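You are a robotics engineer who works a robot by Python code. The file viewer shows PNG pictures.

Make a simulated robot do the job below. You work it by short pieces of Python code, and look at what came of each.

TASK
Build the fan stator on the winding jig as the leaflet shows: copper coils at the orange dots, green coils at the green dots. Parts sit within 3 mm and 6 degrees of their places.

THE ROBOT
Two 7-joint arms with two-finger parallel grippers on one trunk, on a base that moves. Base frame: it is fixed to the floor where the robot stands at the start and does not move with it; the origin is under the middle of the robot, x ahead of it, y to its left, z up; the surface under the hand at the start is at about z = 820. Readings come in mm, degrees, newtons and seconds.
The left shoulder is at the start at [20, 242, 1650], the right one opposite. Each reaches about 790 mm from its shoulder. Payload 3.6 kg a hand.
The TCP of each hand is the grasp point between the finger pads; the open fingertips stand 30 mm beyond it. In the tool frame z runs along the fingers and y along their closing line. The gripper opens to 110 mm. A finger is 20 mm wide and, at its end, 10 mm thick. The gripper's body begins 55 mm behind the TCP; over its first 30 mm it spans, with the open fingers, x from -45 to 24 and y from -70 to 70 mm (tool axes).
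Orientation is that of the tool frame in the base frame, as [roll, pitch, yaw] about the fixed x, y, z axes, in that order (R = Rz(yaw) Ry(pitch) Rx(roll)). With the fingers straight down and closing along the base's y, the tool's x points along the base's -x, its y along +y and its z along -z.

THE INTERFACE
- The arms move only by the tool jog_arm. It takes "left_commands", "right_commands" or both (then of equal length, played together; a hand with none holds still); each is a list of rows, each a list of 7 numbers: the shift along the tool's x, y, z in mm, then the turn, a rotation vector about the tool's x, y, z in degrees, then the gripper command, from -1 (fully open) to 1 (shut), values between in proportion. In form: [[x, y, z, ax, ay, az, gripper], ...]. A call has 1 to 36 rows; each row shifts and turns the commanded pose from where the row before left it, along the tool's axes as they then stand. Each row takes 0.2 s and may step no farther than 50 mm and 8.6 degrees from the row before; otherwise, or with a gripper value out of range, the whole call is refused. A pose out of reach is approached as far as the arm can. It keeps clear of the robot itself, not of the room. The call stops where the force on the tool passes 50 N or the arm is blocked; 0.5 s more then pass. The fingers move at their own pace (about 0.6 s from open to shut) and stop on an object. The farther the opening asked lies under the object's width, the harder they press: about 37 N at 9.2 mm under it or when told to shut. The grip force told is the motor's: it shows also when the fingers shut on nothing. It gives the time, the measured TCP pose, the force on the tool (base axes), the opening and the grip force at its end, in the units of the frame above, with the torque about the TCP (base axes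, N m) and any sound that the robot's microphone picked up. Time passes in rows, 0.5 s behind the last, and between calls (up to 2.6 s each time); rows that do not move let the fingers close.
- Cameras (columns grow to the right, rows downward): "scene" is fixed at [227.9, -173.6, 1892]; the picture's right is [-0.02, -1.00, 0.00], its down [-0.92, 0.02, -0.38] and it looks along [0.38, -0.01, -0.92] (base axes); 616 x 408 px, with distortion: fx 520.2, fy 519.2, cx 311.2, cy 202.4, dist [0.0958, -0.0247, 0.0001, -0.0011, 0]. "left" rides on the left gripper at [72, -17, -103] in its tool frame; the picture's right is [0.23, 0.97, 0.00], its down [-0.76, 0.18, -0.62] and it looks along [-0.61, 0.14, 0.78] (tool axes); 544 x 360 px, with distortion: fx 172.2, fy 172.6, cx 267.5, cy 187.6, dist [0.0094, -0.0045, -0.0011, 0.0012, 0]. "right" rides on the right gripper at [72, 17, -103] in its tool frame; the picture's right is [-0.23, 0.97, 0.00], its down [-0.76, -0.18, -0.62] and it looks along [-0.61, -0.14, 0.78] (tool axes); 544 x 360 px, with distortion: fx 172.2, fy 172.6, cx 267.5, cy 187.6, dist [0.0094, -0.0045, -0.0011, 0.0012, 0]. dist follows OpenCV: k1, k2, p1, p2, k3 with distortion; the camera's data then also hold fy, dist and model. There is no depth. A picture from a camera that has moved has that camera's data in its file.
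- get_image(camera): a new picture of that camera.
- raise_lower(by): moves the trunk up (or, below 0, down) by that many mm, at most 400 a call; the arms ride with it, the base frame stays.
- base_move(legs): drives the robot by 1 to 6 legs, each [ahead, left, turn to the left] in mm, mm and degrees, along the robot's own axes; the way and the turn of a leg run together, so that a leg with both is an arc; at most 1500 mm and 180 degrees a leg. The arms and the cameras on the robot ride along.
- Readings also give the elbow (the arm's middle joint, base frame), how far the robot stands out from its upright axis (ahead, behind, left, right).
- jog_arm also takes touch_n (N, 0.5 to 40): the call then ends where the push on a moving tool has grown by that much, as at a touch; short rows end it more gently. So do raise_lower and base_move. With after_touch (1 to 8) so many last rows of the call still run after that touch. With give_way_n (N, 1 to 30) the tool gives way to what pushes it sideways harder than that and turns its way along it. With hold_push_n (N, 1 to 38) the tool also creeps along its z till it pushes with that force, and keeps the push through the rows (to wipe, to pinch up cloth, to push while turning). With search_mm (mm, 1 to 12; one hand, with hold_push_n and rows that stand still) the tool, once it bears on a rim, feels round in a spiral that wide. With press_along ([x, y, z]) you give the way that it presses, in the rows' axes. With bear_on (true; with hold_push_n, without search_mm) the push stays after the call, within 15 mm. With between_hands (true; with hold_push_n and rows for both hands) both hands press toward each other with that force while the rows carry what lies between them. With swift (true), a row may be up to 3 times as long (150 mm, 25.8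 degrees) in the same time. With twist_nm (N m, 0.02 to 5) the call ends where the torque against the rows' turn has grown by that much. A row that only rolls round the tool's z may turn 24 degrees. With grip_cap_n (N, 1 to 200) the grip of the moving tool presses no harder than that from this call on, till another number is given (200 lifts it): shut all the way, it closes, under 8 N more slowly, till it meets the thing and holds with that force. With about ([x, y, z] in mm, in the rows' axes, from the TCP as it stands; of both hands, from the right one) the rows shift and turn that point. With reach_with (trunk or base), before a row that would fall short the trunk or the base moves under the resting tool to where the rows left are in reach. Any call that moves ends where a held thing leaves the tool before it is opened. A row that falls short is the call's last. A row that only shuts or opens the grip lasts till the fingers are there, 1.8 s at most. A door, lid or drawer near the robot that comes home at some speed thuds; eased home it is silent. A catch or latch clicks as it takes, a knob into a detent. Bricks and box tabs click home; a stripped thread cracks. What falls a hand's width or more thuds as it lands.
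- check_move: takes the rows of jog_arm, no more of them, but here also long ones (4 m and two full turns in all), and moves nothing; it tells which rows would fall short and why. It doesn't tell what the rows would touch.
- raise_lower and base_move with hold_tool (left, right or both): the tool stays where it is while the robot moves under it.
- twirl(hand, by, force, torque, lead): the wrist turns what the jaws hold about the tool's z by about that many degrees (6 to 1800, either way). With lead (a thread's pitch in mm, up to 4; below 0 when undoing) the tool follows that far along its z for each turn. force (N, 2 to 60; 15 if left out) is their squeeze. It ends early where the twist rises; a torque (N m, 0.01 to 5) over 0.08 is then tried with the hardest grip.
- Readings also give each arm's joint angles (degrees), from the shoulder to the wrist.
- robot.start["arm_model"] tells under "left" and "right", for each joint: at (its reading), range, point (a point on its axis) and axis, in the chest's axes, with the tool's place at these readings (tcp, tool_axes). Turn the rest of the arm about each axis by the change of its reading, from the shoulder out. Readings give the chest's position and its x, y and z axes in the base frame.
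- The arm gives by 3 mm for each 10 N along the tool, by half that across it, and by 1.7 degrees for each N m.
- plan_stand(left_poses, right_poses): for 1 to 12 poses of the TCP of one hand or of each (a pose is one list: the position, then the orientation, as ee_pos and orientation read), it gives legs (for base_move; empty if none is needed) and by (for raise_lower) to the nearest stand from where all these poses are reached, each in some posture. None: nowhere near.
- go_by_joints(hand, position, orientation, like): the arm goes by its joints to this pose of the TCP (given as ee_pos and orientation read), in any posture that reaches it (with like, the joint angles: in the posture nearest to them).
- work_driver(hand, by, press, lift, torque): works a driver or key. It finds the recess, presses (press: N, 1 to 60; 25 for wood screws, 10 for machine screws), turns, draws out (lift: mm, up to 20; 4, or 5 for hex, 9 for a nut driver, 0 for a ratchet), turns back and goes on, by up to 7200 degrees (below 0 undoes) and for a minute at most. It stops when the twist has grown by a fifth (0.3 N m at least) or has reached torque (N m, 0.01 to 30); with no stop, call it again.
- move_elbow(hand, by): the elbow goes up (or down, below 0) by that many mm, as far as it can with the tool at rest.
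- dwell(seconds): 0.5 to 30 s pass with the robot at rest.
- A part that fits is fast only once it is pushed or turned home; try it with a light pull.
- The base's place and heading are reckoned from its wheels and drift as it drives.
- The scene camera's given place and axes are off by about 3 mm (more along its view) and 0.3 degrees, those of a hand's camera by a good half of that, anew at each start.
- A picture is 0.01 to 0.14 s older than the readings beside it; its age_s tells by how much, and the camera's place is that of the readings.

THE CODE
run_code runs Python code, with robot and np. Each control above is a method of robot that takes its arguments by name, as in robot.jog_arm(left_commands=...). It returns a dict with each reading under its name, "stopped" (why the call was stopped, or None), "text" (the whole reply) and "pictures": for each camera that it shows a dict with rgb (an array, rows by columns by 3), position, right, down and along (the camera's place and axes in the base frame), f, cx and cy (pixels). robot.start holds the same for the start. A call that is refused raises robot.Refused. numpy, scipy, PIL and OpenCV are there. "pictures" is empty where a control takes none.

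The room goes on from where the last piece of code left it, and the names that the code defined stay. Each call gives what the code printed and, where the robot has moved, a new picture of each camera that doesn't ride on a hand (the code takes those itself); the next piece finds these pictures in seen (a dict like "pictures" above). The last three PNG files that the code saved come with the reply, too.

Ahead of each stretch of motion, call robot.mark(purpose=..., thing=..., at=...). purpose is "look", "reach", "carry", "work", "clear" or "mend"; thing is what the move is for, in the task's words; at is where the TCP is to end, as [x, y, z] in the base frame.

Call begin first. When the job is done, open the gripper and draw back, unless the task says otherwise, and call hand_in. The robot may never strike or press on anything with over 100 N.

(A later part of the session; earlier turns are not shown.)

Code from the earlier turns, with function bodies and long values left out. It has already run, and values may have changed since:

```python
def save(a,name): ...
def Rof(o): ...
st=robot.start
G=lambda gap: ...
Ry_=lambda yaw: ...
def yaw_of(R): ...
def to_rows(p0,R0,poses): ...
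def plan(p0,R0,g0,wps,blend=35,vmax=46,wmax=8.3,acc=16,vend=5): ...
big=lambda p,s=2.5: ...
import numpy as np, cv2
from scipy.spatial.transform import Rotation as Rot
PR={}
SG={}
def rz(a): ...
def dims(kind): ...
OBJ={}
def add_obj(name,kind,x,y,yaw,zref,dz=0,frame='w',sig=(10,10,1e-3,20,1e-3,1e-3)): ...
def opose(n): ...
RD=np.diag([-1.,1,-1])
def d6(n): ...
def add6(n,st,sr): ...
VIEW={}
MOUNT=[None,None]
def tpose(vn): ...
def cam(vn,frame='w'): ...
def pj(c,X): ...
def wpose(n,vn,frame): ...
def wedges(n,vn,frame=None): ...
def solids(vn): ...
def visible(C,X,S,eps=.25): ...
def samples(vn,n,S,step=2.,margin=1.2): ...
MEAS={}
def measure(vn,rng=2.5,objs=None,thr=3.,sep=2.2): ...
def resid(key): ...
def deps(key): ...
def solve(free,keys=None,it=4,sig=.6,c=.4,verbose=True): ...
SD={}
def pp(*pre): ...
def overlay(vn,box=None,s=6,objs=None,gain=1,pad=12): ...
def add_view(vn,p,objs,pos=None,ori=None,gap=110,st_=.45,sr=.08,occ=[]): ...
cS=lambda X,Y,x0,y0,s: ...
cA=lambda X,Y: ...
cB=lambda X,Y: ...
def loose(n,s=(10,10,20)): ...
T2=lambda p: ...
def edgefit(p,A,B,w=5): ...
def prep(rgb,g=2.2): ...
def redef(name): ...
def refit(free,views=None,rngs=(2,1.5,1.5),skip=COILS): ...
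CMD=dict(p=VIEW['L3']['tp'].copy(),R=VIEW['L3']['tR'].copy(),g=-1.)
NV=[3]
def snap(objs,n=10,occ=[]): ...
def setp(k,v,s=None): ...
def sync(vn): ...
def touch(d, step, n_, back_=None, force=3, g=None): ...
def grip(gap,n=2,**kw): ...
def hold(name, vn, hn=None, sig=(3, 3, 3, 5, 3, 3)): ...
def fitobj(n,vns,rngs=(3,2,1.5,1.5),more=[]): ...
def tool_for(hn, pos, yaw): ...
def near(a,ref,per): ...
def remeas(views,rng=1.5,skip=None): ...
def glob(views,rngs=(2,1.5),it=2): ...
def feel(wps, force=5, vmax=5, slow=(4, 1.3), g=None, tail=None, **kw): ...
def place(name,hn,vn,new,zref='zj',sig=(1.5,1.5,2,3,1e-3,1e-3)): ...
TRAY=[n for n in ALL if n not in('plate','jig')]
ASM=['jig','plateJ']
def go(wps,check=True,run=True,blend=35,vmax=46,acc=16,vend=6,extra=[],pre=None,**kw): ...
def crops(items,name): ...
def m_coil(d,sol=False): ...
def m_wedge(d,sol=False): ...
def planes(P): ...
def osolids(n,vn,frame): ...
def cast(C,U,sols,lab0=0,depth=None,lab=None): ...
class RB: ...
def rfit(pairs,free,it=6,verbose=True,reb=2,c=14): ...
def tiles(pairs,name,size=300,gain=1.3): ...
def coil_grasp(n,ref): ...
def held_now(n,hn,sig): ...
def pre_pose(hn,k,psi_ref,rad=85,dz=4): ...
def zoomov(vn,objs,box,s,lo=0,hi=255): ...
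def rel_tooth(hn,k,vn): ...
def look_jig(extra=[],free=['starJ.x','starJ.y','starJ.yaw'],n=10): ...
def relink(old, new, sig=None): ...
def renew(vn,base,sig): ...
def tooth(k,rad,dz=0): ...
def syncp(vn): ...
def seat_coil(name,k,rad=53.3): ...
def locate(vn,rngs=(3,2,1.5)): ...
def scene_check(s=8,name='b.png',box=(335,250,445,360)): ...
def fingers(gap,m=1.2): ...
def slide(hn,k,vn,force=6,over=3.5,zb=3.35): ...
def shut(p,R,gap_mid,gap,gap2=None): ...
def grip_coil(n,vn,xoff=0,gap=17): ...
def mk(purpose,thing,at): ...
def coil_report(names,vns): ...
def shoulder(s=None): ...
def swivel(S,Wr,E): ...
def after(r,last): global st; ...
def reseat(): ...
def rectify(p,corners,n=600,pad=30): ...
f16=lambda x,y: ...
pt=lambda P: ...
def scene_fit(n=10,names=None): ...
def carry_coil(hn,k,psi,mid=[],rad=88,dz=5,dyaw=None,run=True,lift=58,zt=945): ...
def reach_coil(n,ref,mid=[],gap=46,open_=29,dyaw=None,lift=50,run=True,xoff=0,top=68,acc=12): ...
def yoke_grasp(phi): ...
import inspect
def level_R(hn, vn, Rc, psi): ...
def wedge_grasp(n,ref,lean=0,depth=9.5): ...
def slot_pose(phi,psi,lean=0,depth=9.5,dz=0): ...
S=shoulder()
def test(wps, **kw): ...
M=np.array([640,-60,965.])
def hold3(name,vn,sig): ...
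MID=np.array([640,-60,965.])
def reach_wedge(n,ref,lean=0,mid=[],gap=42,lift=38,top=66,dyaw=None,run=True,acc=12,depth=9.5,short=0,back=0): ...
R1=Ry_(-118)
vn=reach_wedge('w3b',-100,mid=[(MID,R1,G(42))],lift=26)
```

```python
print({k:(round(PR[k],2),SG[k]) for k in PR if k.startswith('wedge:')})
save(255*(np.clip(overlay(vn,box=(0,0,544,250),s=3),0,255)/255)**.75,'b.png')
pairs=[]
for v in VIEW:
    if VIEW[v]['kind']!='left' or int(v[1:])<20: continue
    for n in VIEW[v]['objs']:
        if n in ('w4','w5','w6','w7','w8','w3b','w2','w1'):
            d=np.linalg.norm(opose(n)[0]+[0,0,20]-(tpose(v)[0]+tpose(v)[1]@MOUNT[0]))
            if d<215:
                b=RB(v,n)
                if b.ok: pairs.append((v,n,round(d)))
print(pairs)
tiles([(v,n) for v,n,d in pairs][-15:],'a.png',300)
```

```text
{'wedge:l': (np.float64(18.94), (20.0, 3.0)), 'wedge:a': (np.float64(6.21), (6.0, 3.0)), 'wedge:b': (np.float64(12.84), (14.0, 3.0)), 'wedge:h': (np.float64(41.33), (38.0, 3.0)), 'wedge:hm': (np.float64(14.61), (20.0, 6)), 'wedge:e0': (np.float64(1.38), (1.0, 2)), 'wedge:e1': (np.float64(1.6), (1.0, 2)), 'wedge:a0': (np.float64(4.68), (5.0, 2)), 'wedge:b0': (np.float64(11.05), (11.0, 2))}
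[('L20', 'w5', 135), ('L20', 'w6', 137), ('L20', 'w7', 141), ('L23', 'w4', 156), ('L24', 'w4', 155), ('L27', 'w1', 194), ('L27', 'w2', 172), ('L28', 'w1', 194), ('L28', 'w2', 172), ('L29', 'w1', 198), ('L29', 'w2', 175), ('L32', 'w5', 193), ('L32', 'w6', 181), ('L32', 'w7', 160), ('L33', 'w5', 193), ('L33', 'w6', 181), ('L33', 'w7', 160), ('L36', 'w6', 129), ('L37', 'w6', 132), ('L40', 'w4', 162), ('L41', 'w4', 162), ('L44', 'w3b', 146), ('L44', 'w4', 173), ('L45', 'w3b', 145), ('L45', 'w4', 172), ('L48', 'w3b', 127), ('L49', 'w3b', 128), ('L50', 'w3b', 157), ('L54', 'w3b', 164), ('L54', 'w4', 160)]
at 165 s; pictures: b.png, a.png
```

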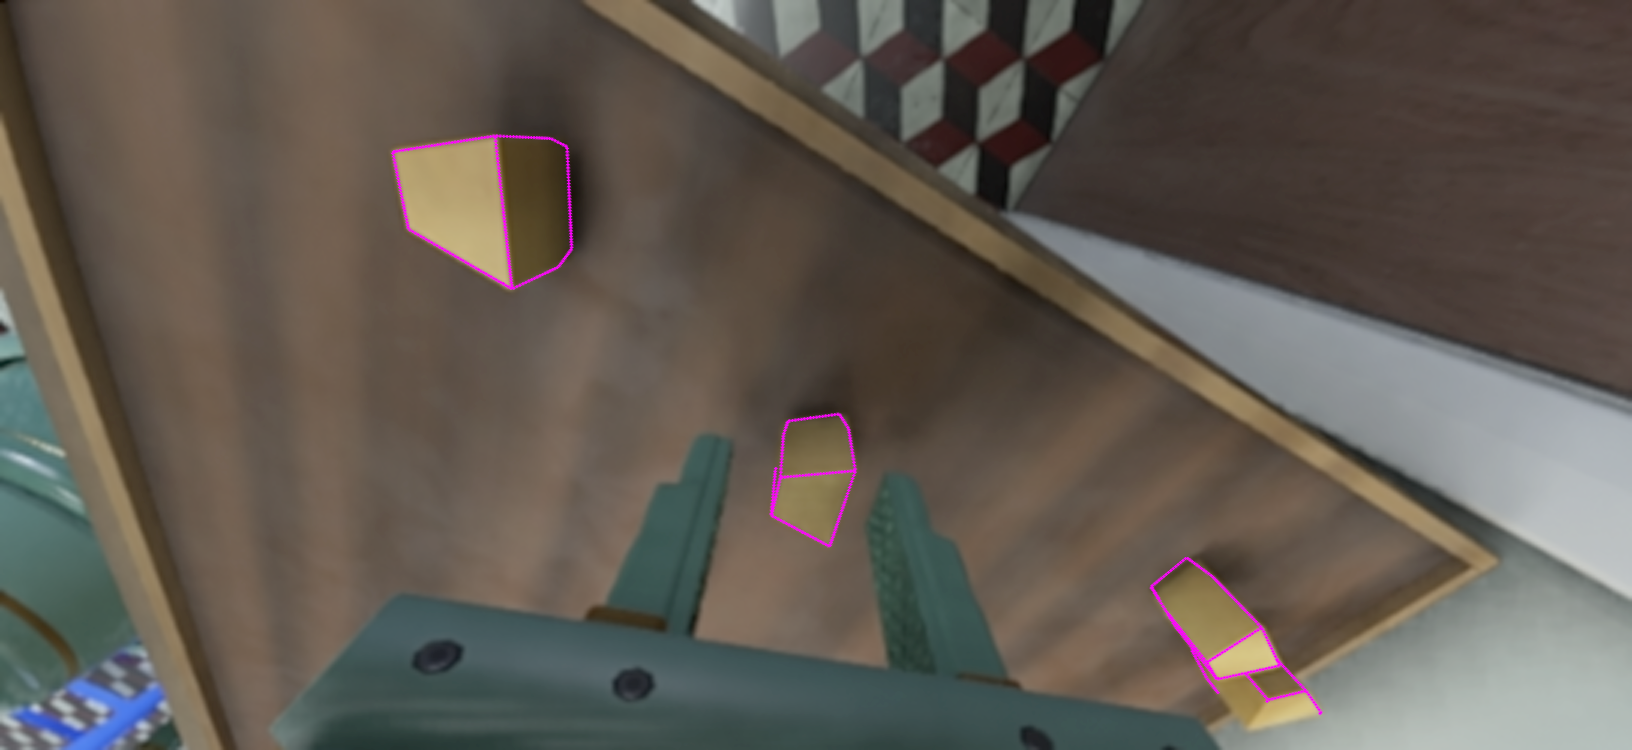

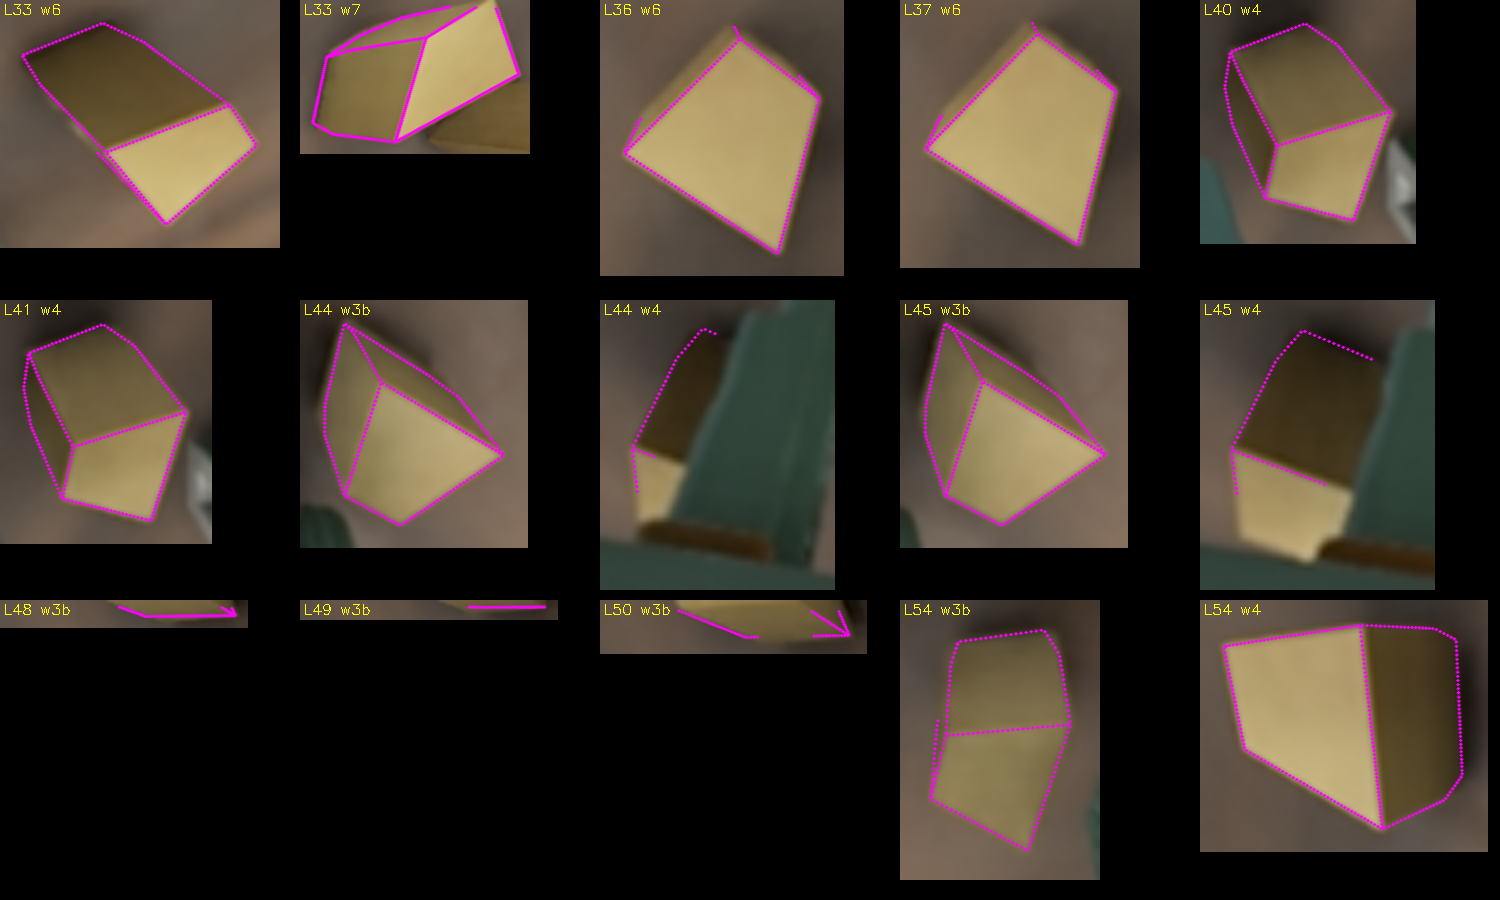

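```python
use=[('L20','w5'),('L20','w6'),('L20','w7'),('L23','w4'),('L27','w2'),('L27','w1'),('L32','w6'),('L32','w7'),('L36','w6'),('L40','w4'),('L44','w3b'),('L54','w3b'),('L54','w4')]
sv={k:PR[k] for k in PR if k.startswith('wedge:')}
pr=[]
for v,n in use:
    c=relink(n,'tmp%s%s'%(v,n),(2,2,.5,3,1e-3,1e-3)); VIEW[v]['objs'][VIEW[v]['objs'].index(n)]=c; pr.append((v,c))
rfit(pr,['tmp','wedge:'],it=10)
print({k:(round(PR[k],2),round(SD[k],2)) for k in sv})
tiles(pr,'a.png',300)
for (v,n),(_,c) in zip(use,pr):
    print(v,n,opose(c)[0]-opose(n)[0],round(PR[c+'.yaw']-PR[n+'.yaw'],1)); VIEW[v]['objs'][VIEW[v]['objs'].index(c)]=n; del OBJ[c]
for k in [k for k in PR if k.startswith('tmp')]: del PR[k]; del SG[k]
```

```text
L20/tmpL20w5:1.8 L20/tmpL20w6:1.3 L20/tmpL20w7:1.7 L23/tmpL23w4:1.0 L27/tmpL27w2:1.4 L27/tmpL27w1:3.0 L32/tmpL32w6:1.5 L32/tmpL32w7:1.7 L36/tmpL36w6:1.4 L40/tmpL40w4:1.4 L44/tmpL44w3b:1.6 L54/tmpL54w3b:1.1 L54/tmpL54w4:1.5 last step 0.30
{'wedge:l': (np.float64(18.9), np.float64(0.02)), 'wedge:a': (np.float64(6.26), np.float64(0.01)), 'wedge:b': (np.float64(12.87), np.float64(0.01)), 'wedge:h': (np.float64(41.55), np.float64(0.12)), 'wedge:hm': (np.float64(7.51), np.float64(0.68)), 'wedge:e0': (np.float64(0.22), np.float64(0.11)), 'wedge:e1': (np.float64(-0.56), np.float64(0.09)), 'wedge:a0': (np.float64(4.07), np.float64(0.06)), 'wedge:b0': (np.float64(11.09), np.float64(0.07))}
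L20 w5 [-0.07  0.09 -0.2 ] 1.0
L20 w6 [-0.11 -0.2  -0.12] 0.5
L20 w7 [ 0.15 -0.21  0.4 ] -0.4
L23 w4 [ 0.21  0.35 -0.22] -0.8
L27 w2 [ 0.19 -0.18 -0.38] -0.1
L27 w1 [ 0.13  0.06 -0.28] -0.6
L32 w6 [-0.27  0.14 -0.12] 0.8
L32 w7 [-0.24 -0.19  0.2 ] -0.2
L36 w6 [-0.02 -0.   -0.37] 0.9
L40 w4 [0.04 0.4  0.07] -0.7
L44 w3b [ 0.02  0.44 -0.25] 0.0
L54 w3b [ 0.01 -0.07 -0.37] -0.0
L54 w4 [-0.09  0.   -0.43] -0.9
at 165 s; pictures: a.png
```

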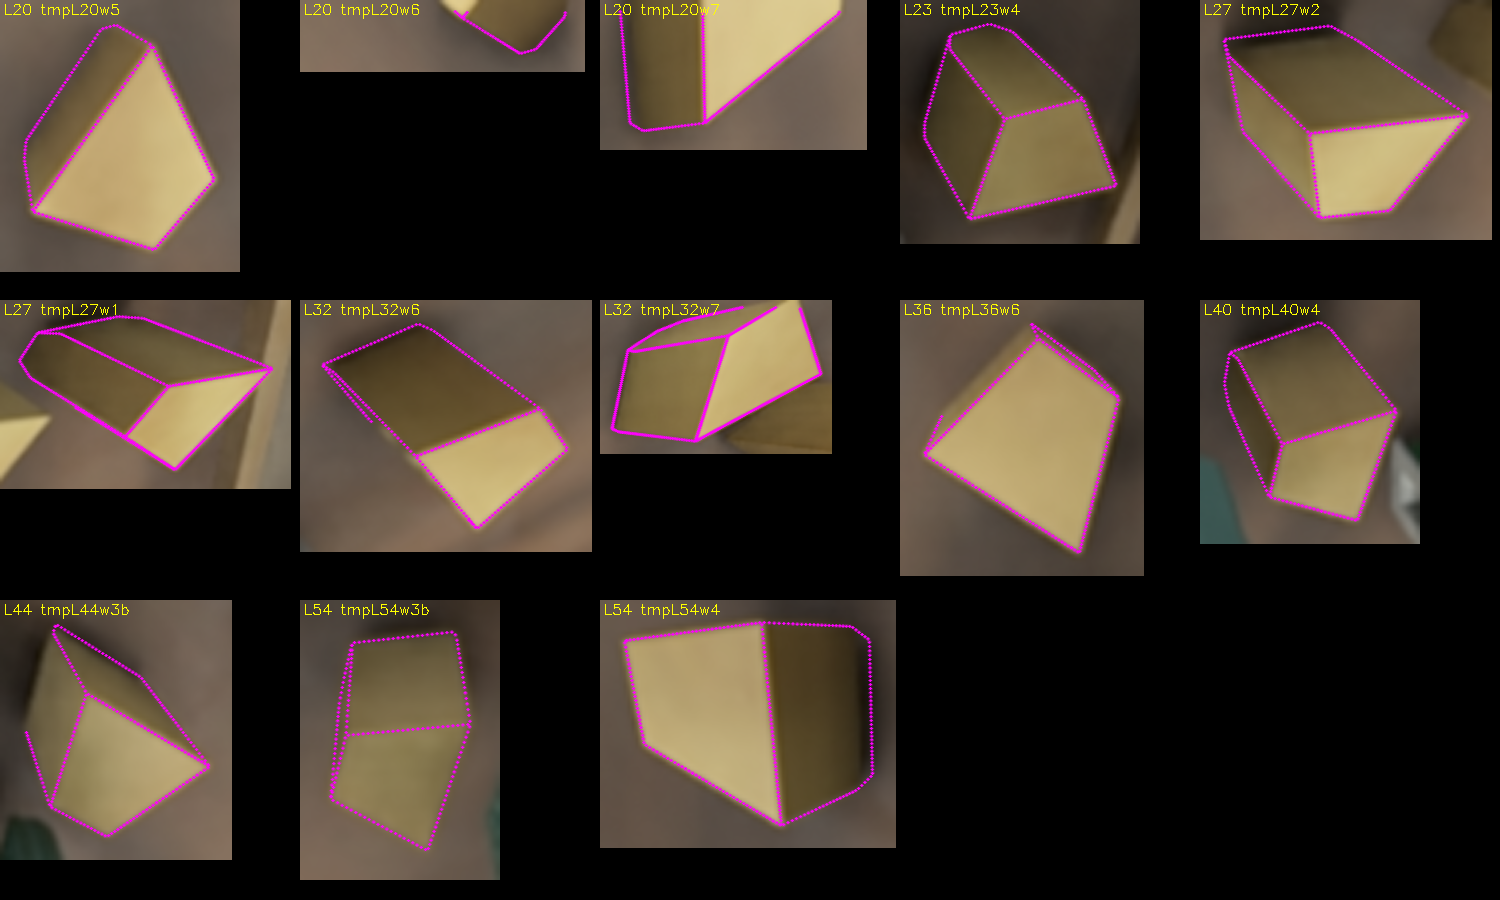

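```python
for k,v in dict(e0=.02,e1=.02,a0=4.2,b0=10.9,hm=7.5,h=41.35).items(): setp('wedge:'+k,v)
def show(vn,box=(200,100,340,220),s=6,name='a.png'):
    save(np.hstack([overlay(vn,box=box,s=s),cv2.resize(VIEW[vn]['p']['rgb'][box[1]:box[3],box[0]:box[2]],None,fx=s,fy=s,interpolation=cv2.INTER_CUBIC)]),name)
def grip_wedge(n,vn,lean=0,depth=9.5,gap=14):
    syncp(vn); pg,Rg=wedge_grasp(n,yaw_of(CMD['R']),lean,depth); mk('reach','wedge',pg)
    r=shut(pg,Rg,34,gap,gap2=26)
    TRAY.remove(n); v2=snap(TRAY+ASM,n=12); locate(v2); hn=hold3(n,v2,(1,.25,.5,.5,.4,.4))
    setp(hn+'.y',0); setp(hn+'.yaw',near(90,PR[hn+'.yaw'],180)); VIEW[v2]['objs'].append(hn); t=opose(hn)[0]
    rfit([(v2,hn)],[hn+'.'],it=5); print('prior',t); pp(hn+'.'); syncp(v2); show(v2)
    assert 16<st['left_finger_gap']<20
    return hn
rfit([(vn,'w3b')],['w3b.'],it=4)
hn=grip_wedge('w3b',vn)
sn=scene_fit()
```

```text
L54/w3b:1.1 last step 0.02
t 166.3 pos [764.8 217.7 890.4] yaw -100.00 tilt [ 0.08 -0.12] err [-2.8  -0.02  0.55] F [-0.3, 0.0, -0.3] T [-0.02, -0.03, 0.01] gap 18.1 15.4 q [24, 97, -56, 85, 119, -62, -51] sw 34
L55 tp-cmd [-1.15 -0.66  0.19] raw [  71.11  -15.34 -102.65] [-32.41 -25.71  73.78]
L55/w3bH:0.9 last step 0.02
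prior [ -0.28   0.   -62.4 ]
w3bH. x=0.17(0.28) y=-0.07(0.18) z=-62.41(0.43) yaw=90.04(0.45) rx=0.12(0.32) ry=0.11(0.31)
star [-0.32  0.71 10.9 ] 0.48478844652781206
K0 to jig [54.4   0.97  3.3 ] dyaw 2.3 to star [54.98 -0.03 -7.6 ]
K4 to jig [52.88  0.52  3.3 ] dyaw 0.2 to star [52.31  0.6  -7.6 ]
K-2 to jig [52.73  1.02  3.3 ] dyaw 1.5 to star [53.27  1.15 -7.6 ]
K2 to jig [54.66  1.99  3.3 ] dyaw 0.4 to star [54.14  0.96 -7.6 ]
K-1 to jig [52.36  0.85  3.6 ] dyaw 1.4 to star [53.15  0.44 -7.3 ]
K3 to jig [52.83  0.48  3.6 ] dyaw 0.4 to star [52.05 -0.   -7.3 ]
K1 to jig [52.29  1.07  3.6 ] dyaw 1.3 to star [52.33 -0.15 -7.3 ]
K-3 to jig [53.25  0.01  3.6 ] dyaw 0.1 to star [53.22  0.34 -7.3 ]
at 166 s; pictures: scene, a.png
```

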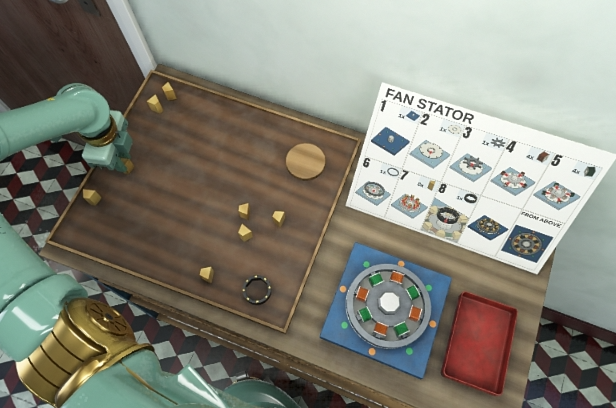

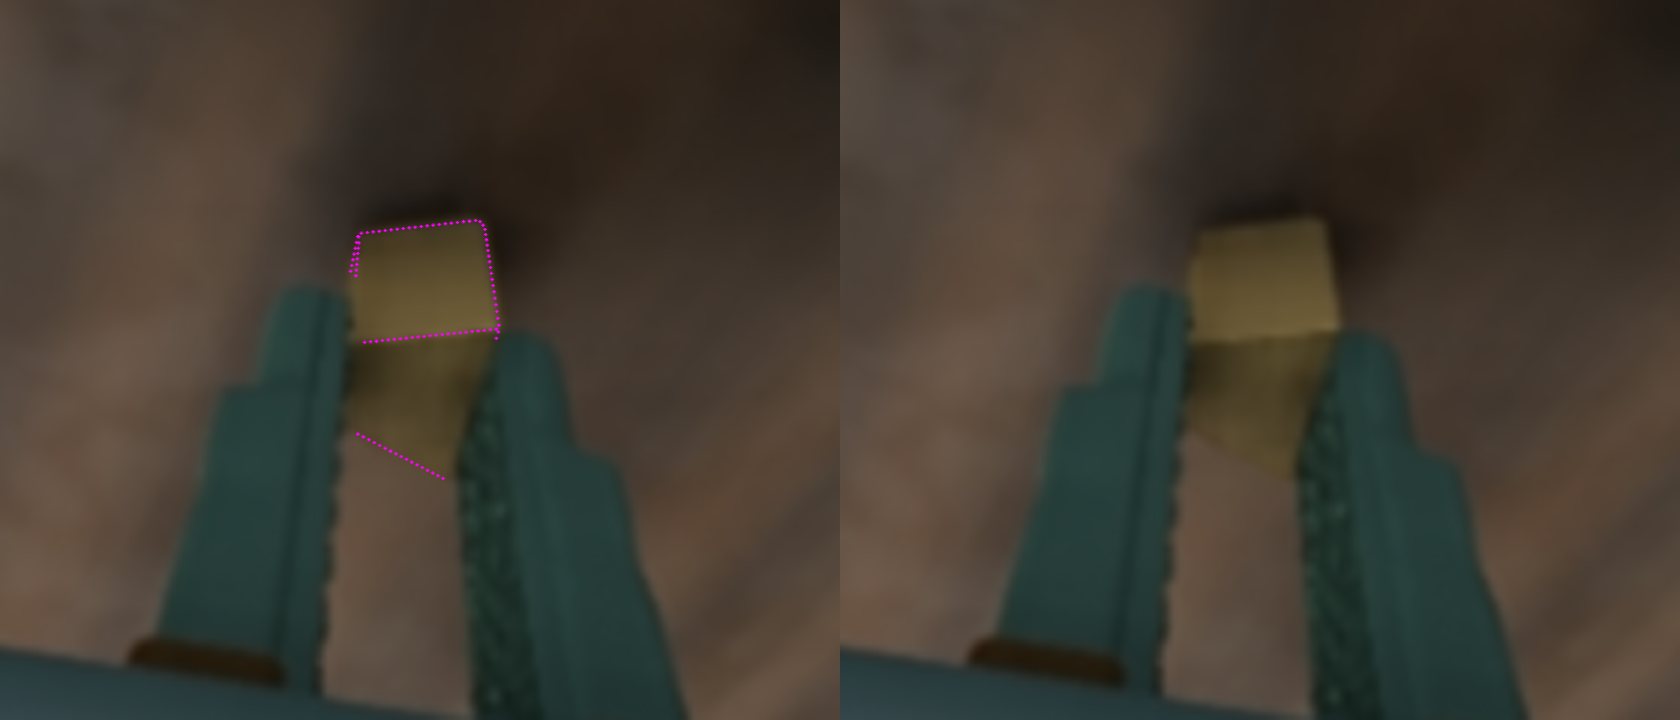

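```python
KN=lambda k:'K%d'%(((k+3)%8)-3)
def slot_target(k,verbose=True):
    J=opose('jig')[0]; phi=PR['jig.yaw']+22.5+45*k; A=rz(-phi); l=PR['wedge:l']/2
    cs=[]
    for kk,sg in((k,1),(k+1,-1)):
        n=KN(kk); th=PR['jig.yaw']+45*kk; R=rz(near(PR[n+'.yaw'],th,180)); t=opose(n)[0]
        cs.append([(A@(t+R@[x*PR['coil:l']/2,sg*PR['coil:w'],0]-J))[:2] for x in(-1,1)])
    Y=(A@(opose('yokeJ')[0]-J))[:2]
    def clr(s,w):
        out=[]
        for (a,b),sg in zip(cs,(-1,1)):
            f=lambda x:a[1]+(b[1]-a[1])*(x-a[0])/(b[0]-a[0])
            out.append(sg*(f(s-l)-w)-PR['wedge:a'])
        out.append(PR['yoke:ri']-max(np.hypot(s+l-Y[0],w+sg*PR['wedge:b']-Y[1]) for sg in(-1,1))); return np.array(out)
    best=max(((min(clr(s,w)*[1.3,1.3,1])-.25*np.hypot(s-57.8,w)**2,s,w) for s in np.arange(56,59.5,.1) for w in np.arange(-1.5,1.5,.1)))
    if verbose: print('slot',k,'phi %.1f s %.1f w %.1f'%(phi,best[1],best[2]),'clear',clr(*best[1:]))
    return J+rz(phi)@[best[1],best[2],3.25],phi
def tool_for3(hn,pos,yaw):
    t,Rh=opose(hn); A=rz(yaw)@Rh.T; return np.array(pos)-A@t,A@RD
def rel_slot(hn,k,vn):
    T,phi=slot_target(k,False); X,R=wpose(hn,vn,'w'); return rz(-phi)@(X-T),round(near(np.degrees(np.arctan2(R[1,0],R[0,0]))-phi,0,360),2),rz(-phi)@R[:,2]*57.3
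def carry_wedge(hn,k,mid=[],lift=72,dyaw=None,run=True,acc=12,back=0):
    T,phi=slot_target(k); p,R=tool_for3(hn,T+[0,0,34.5],phi+.3); mk('carry','wedge',p-[0,0,34.5])
    W=[(CMD['p']+[0,0,lift]+back*np.r_[-CMD['R'][:2,2],0],None,None)]+mid+[(p+[0,0,36],R,None,dyaw),(p,R,None)]
    r=go(W,blend=[24]+[90]*len(mid)+[18],vend=3,acc=acc,run=run,extra=[[0,0,0,0,0,0,CMD['g']]])
    if not r: return None
    vn=snap(ASM+[hn],n=12); locate(vn); old=opose(hn)[0]; rfit([(vn,hn)],[hn+'.'],it=4); pp(hn+'.')
    print('arm err',tpose(vn)[0]-CMD['p'],'rel',rel_slot(hn,k,vn),{o:len(MEAS[(vn,o)]['t']) for o in VIEW[vn]['objs'] if (vn,o) in MEAS})
    show(vn,(180,70,380,220),4); return vn
for k in range(8): slot_target(k)
vn=carry_wedge(hn,0,mid=[(MID+[0,0,8],Ry_(-96),None)])
```

```text
slot 0 phi -1.0 s 57.2 w 0.8 clear [0.76 0.9  1.03]
slot 1 phi 44.0 s 57.6 w 1.3 clear [1.1  1.63 1.48]
slot 2 phi 89.0 s 58.9 w 1.3 clear [0.57 0.55 1.2 ]
slot 3 phi 134.0 s 58.8 w 0.5 clear [1.35 1.37 1.88]
slot 4 phi 179.0 s 58.9 w 0.3 clear [1.13 1.07 1.45]
slot 5 phi 224.0 s 57.6 w 0.5 clear [1.34 1.29 1.71]
slot 6 phi 269.0 s 57.5 w 0.8 clear [0.65 0.78 0.78]
slot 7 phi 314.0 s 57.1 w 0.7 clear [0.55 0.63 0.77]
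slot 0 phi -1.0 s 57.2 w 0.8 clear [0.76 0.9  1.03]
t 170.4 pos [ 495.5 -333.   942.8] yaw -90.80 tilt [ 0.4  -0.11] err [ 1.61  0.45 -1.1 ] F [0.7, 0.1, 0.3] T [-0.03, -0.04, 0.01] gap 18.1 15.8 q [65, 13, -62, 86, 105, -132, 63] sw -34
L56 tp-cmd [ 1.98 -0.77 -1.05] raw [  69.57  -17.85 -103.35] [-32.43 -25.99  73.8 ]
L56/w3bH:1.5 last step 0.02
w3bH. x=0.29(0.27) y=-0.12(0.14) z=-62.30(0.40) yaw=89.87(0.44) rx=0.11(0.32) ry=0.20(0.29)
arm err [ 2.17 -0.95 -0.02] rel (array([ 2.45, -0.96, 34.58]), np.float64(0.03), array([-0.19, -0.06, 57.3 ])) {'jig': 361, 'plateJ': 35, 'starJS16': 98, 'yokeJ': 364, 'w3bH': 37}
at 170 s; pictures: scene, a.png
```

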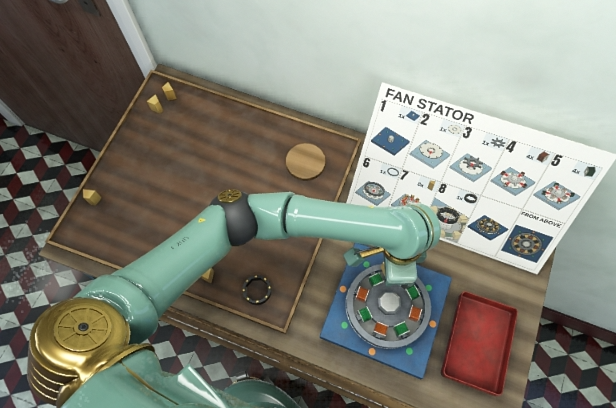

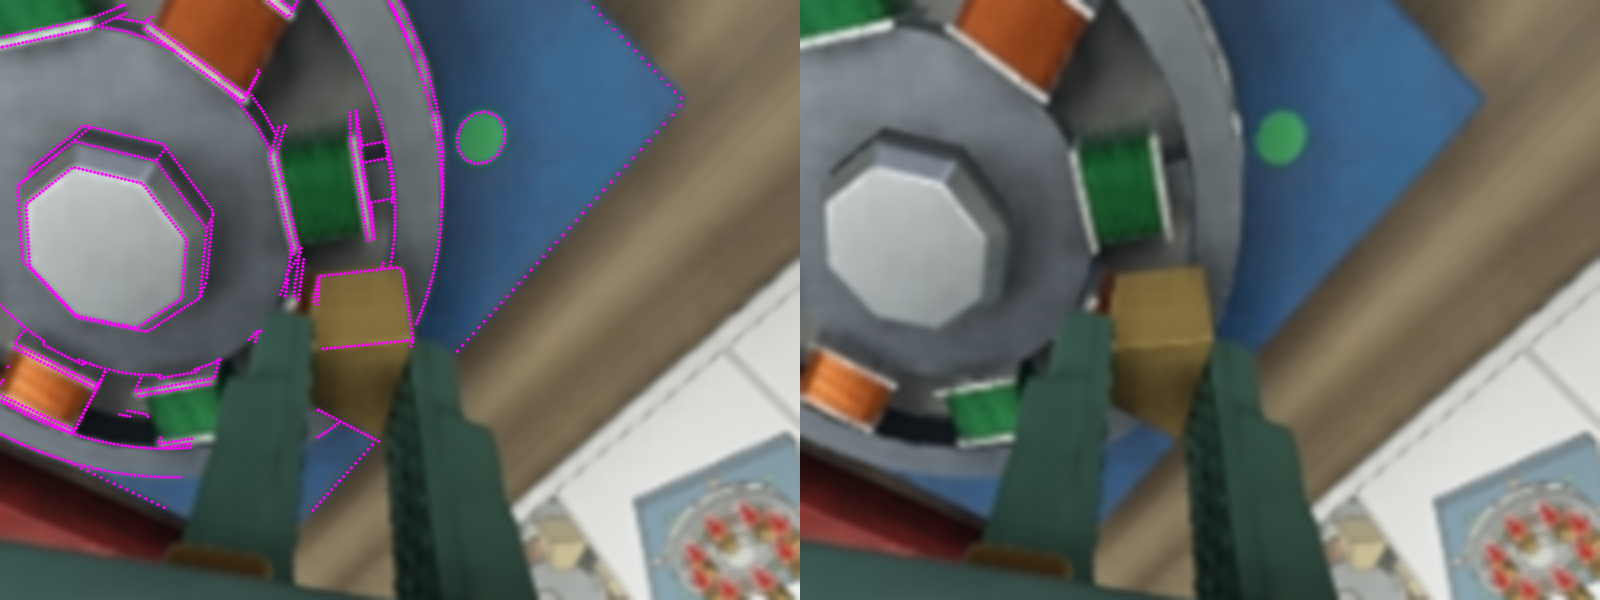

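```python
def insert_wedge(hn,k,vn,force=4,over=1.2,gain=.85):
    T,phi=slot_target(k,False); X,_=wpose(hn,vn,'w'); syncp(vn); d=(T-X)*[gain,gain,0]; h=X[2]-T[2]
    p1=CMD['p']+d-[0,0,min(3,h/2)]; p2=CMD['p']+d-[0,0,h+over]
    r=feel([(p1,CMD['R']),(p2,CMD['R'])],force=force,vmax=4.5,slow=(4,1.4))
    vn=snap(ASM+[hn],n=12); locate(vn); rfit([(vn,hn)],[hn+'.'],it=4); pp(hn+'.')
    print('rel',rel_slot(hn,k,vn)); show(vn,(180,70,380,220),4); return vn
vn=insert_wedge(hn,0,vn)
```

```text
t 173.5 pos [ 492.9 -332.8  907.7] yaw -90.80 tilt [ 0.3 -0. ] err [-1.09  0.75 -0.39] F [-0.4, -0.6, 1.0] T [0.01, 0.05, -0.03] gap 18.1 15.4 q [61, 13, -62, 84, 97, -127, 58] sw -37 stopped in row 11 (left hand): the force on the tool changed by as much as was asked; the 
L57 tp-cmd [ 0.33 -0.89  0.59] raw [  70.25  -18.14 -104.4 ] [-32.61 -25.88  73.78]
L57/w3bH:2.0 last step 0.03
w3bH. x=0.23(0.33) y=-0.10(0.21) z=-62.46(0.38) yaw=89.95(0.46) rx=0.04(0.36) ry=0.01(0.33)
rel (array([-0.14,  0.17, -0.81]), np.float64(0.16), array([-0.33, -0.07, 57.3 ]))
at 174 s; pictures: scene, a.png
```

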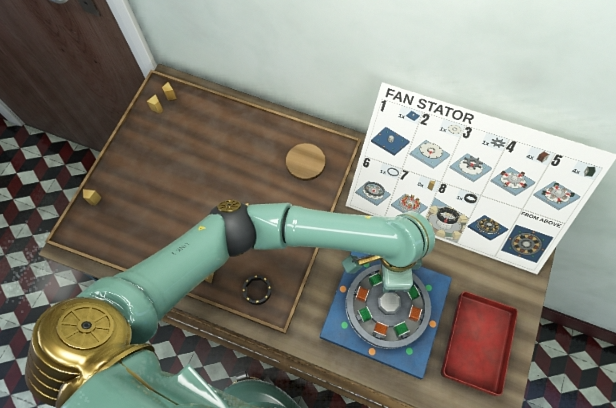

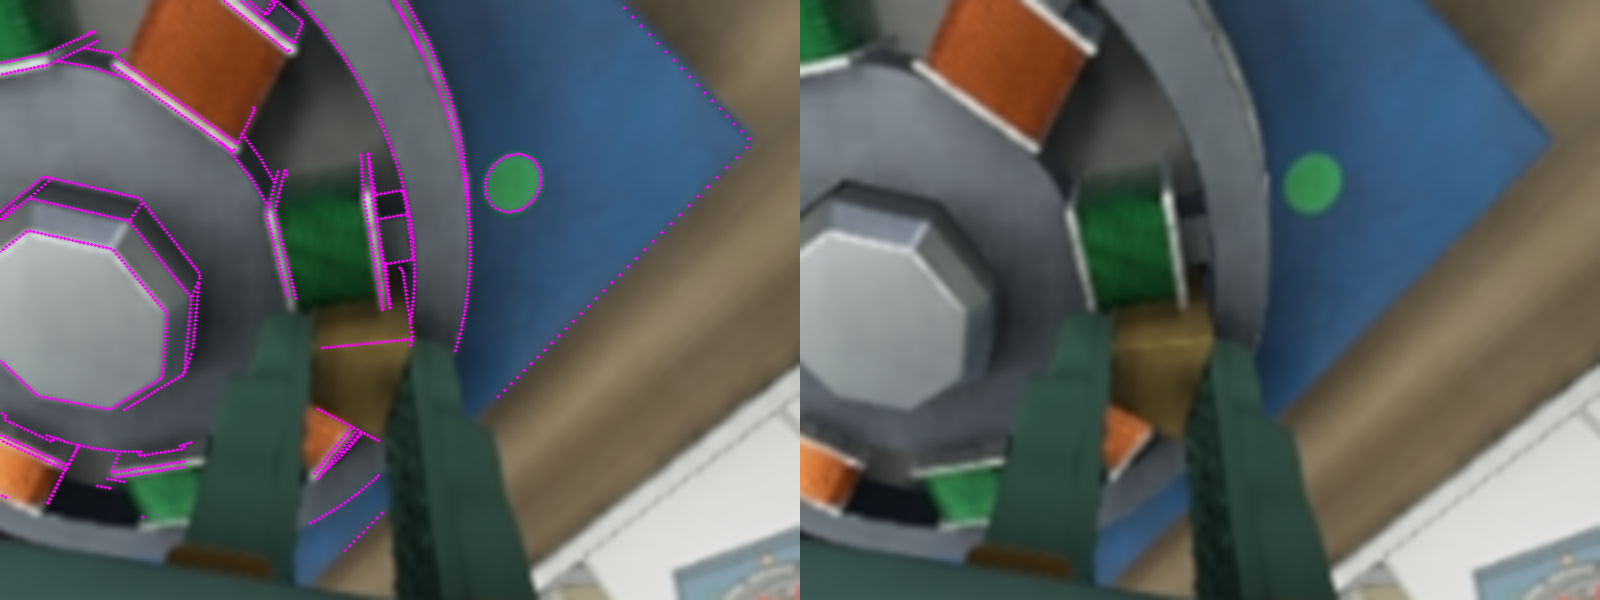

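```python
def release_wedge(hn,k,vn,gap=27):
    place(None,hn,vn,'W%d'%k,sig=(1,1,1e-3,2,1e-3,1e-3)); setp('W%d.z'%k,3.25); ASM.append('W%d'%k); syncp(vn)
    mk('clear','wedge',CMD['p']); grip(gap,n=1)
release_wedge(hn,0,vn)
vn=reach_wedge('w2',-45,lean=-18,depth=7.5,lift=42,acc=11)
```

```text
t 174.1 pos [ 493.  -333.9  907.2] yaw -90.80 tilt [ 0.3 -0. ] err [-0.52 -0.53 -1.45] F [-0.3, -0.5, -0.4] T [-0.01, -0.04, 0.04] gap 27.4 0.0 q [61, 13, -62, 84, 97, -127, 58] sw -37
t 178.7 pos [914.6 169.9 890.3] yaw -45.10 tilt [ 12.36 -12.55] err [-3.08  1.22 -0.08] F [0.1, -1.4, 0.2] T [0.02, 0.01, -0.04] gap 41.1 0.0 q [39, 64, -20, 40, 99, -82, -16] sw -22
L58 tp-cmd [-2.51  1.38 -0.21] raw [  71.42  -17.68 -102.9 ] [-32.43 -25.84  73.88]
L58/w2:1.5 last step 0.02
in hand [ -8.75   1.47 -63.09] top [  1.65   1.4  -30.88] 90.00361032719957 arm err [-2.42  0.54  0.35] {'w1': 43, 'w2': 56}
at 179 s; pictures: scene, a.png
```

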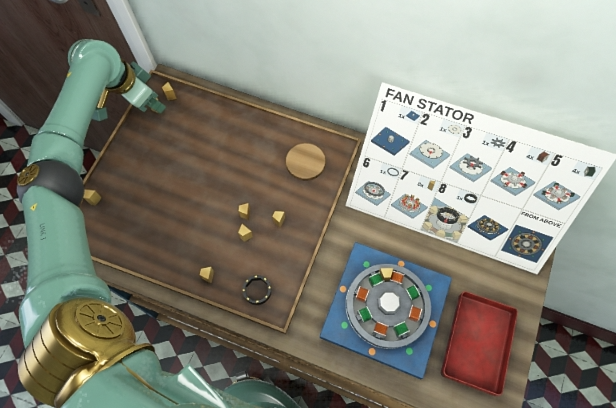

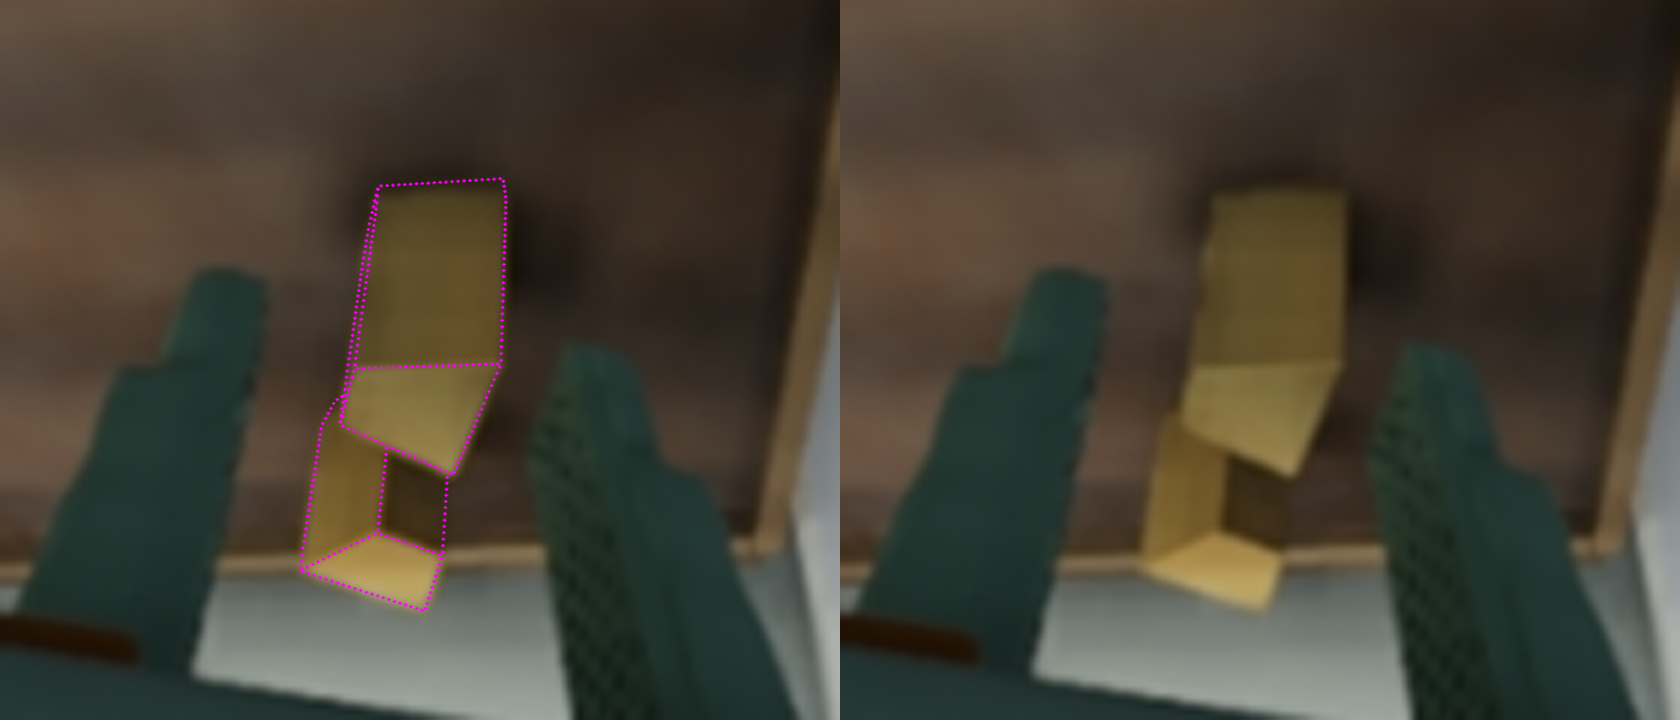

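```python
hn=grip_wedge('w2',vn,lean=-18,depth=7.5)
v2='L%d'%NV[0]
a=big(VIEW[v2]['p'],3).copy()
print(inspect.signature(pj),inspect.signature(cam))
save(a,'b.png')
```

```text
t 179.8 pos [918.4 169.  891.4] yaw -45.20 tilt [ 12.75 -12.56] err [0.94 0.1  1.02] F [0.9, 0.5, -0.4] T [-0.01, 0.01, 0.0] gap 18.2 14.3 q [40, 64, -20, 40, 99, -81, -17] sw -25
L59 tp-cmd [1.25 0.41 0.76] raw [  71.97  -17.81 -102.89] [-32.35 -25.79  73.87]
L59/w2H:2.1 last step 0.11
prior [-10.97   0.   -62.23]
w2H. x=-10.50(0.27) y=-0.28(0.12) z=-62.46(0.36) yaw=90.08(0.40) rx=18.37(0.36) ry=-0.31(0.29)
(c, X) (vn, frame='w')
at 180 s; pictures: scene, a.png, b.png
```

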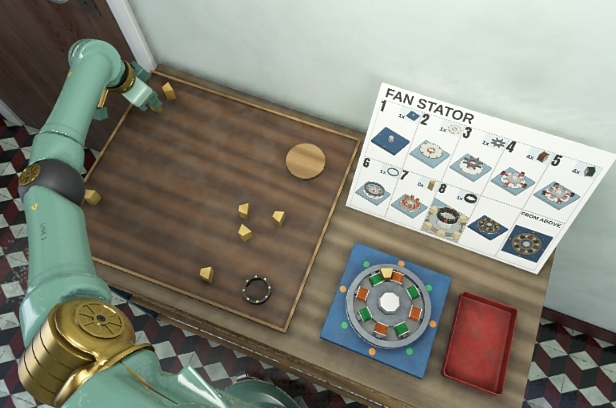

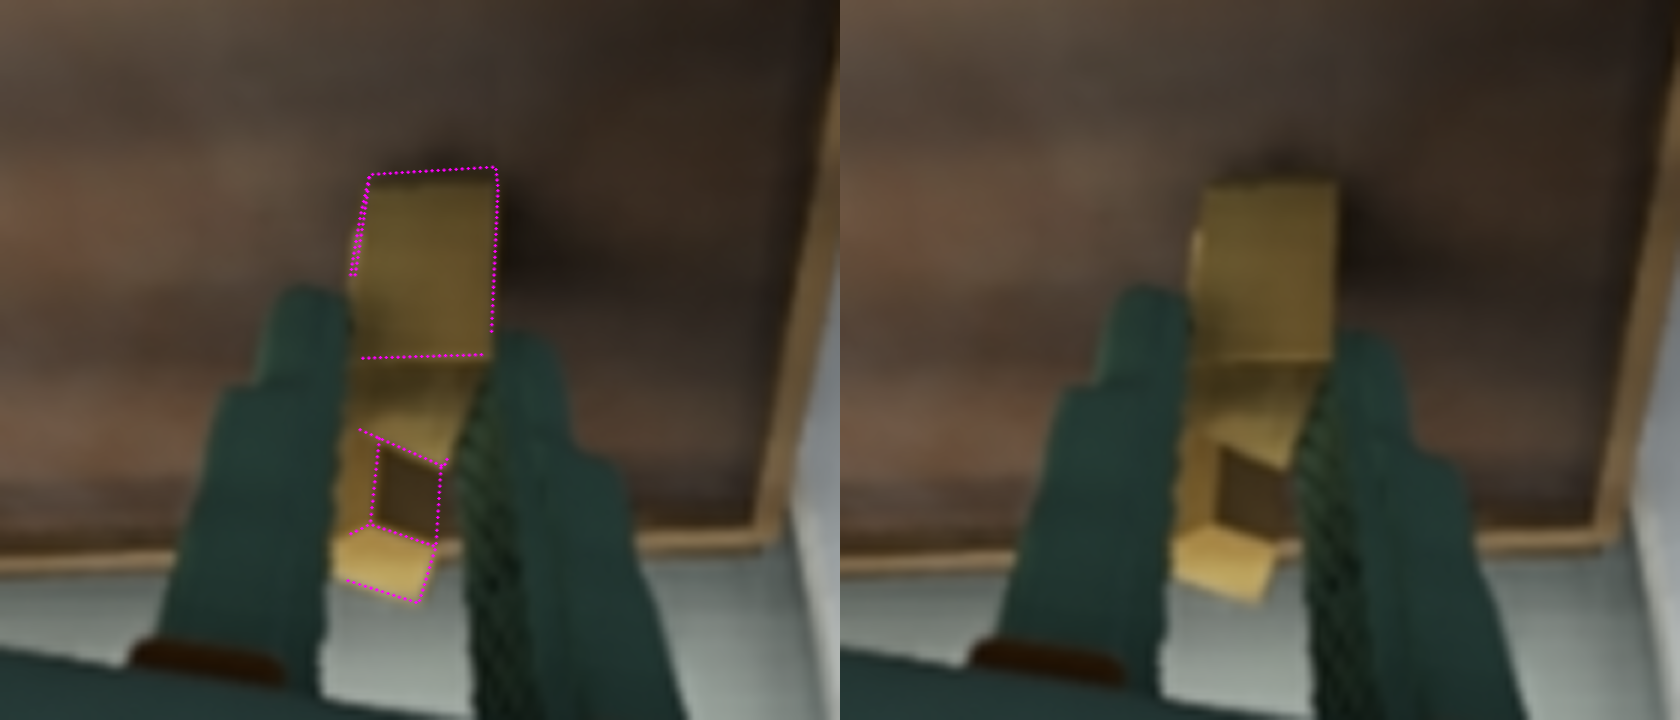

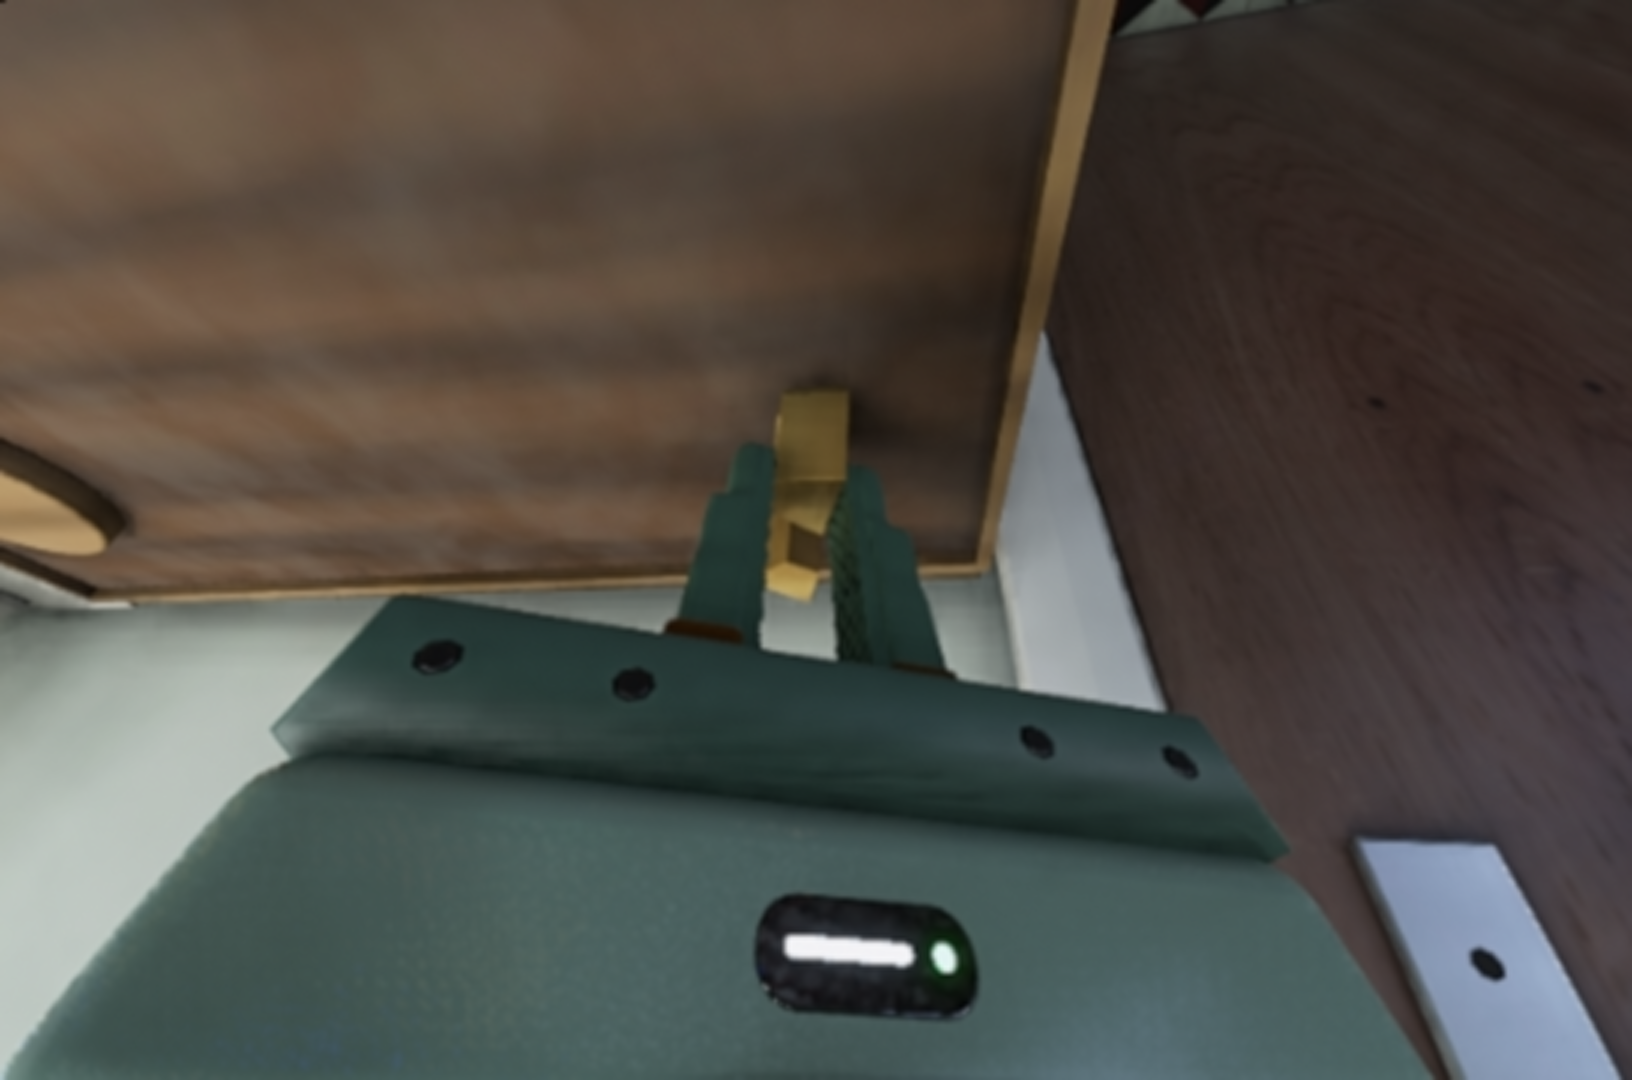

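```python
print({k:SG[k] for k in SG if k.startswith(hn)})
setp(hn+'.x',-10.2,1.5); setp(hn+'.rx',18,2.5); setp(hn+'.z',-62.6,.5); setp(hn+'.ry',0,.4); setp(hn+'.y',0,.25)
fitobj(hn,[v2],rngs=(3,2.5,2,1.5)); t,R=wpose(hn,v2,'w'); print(t,R[:,2]*57.3,opose('w2')[0])
show(v2)
```

```text
{'w2H.x': (-10.96940311983891, 1), 'w2H.y': (0.0, 0.25), 'w2H.z': (-62.22619655794017, 0.5), 'w2H.yaw': (90.0, 0.5), 'w2H.rx': (18.12715681540844, 0.4), 'w2H.ry': (0.11973472886354022, 0.4)}
w2H [('L59', 47, 0.22)] w2H. x=-7.89(0.35) y=-0.08(0.16) z=-62.71(0.47) yaw=90.01(0.48) rx=15.91(0.58) ry=-0.11(0.33)
[926.41 160.39 828.5 ] [-1.74  1.4  57.26] [924.   162.33 828.  ]
at 180 s; pictures: a.png
```

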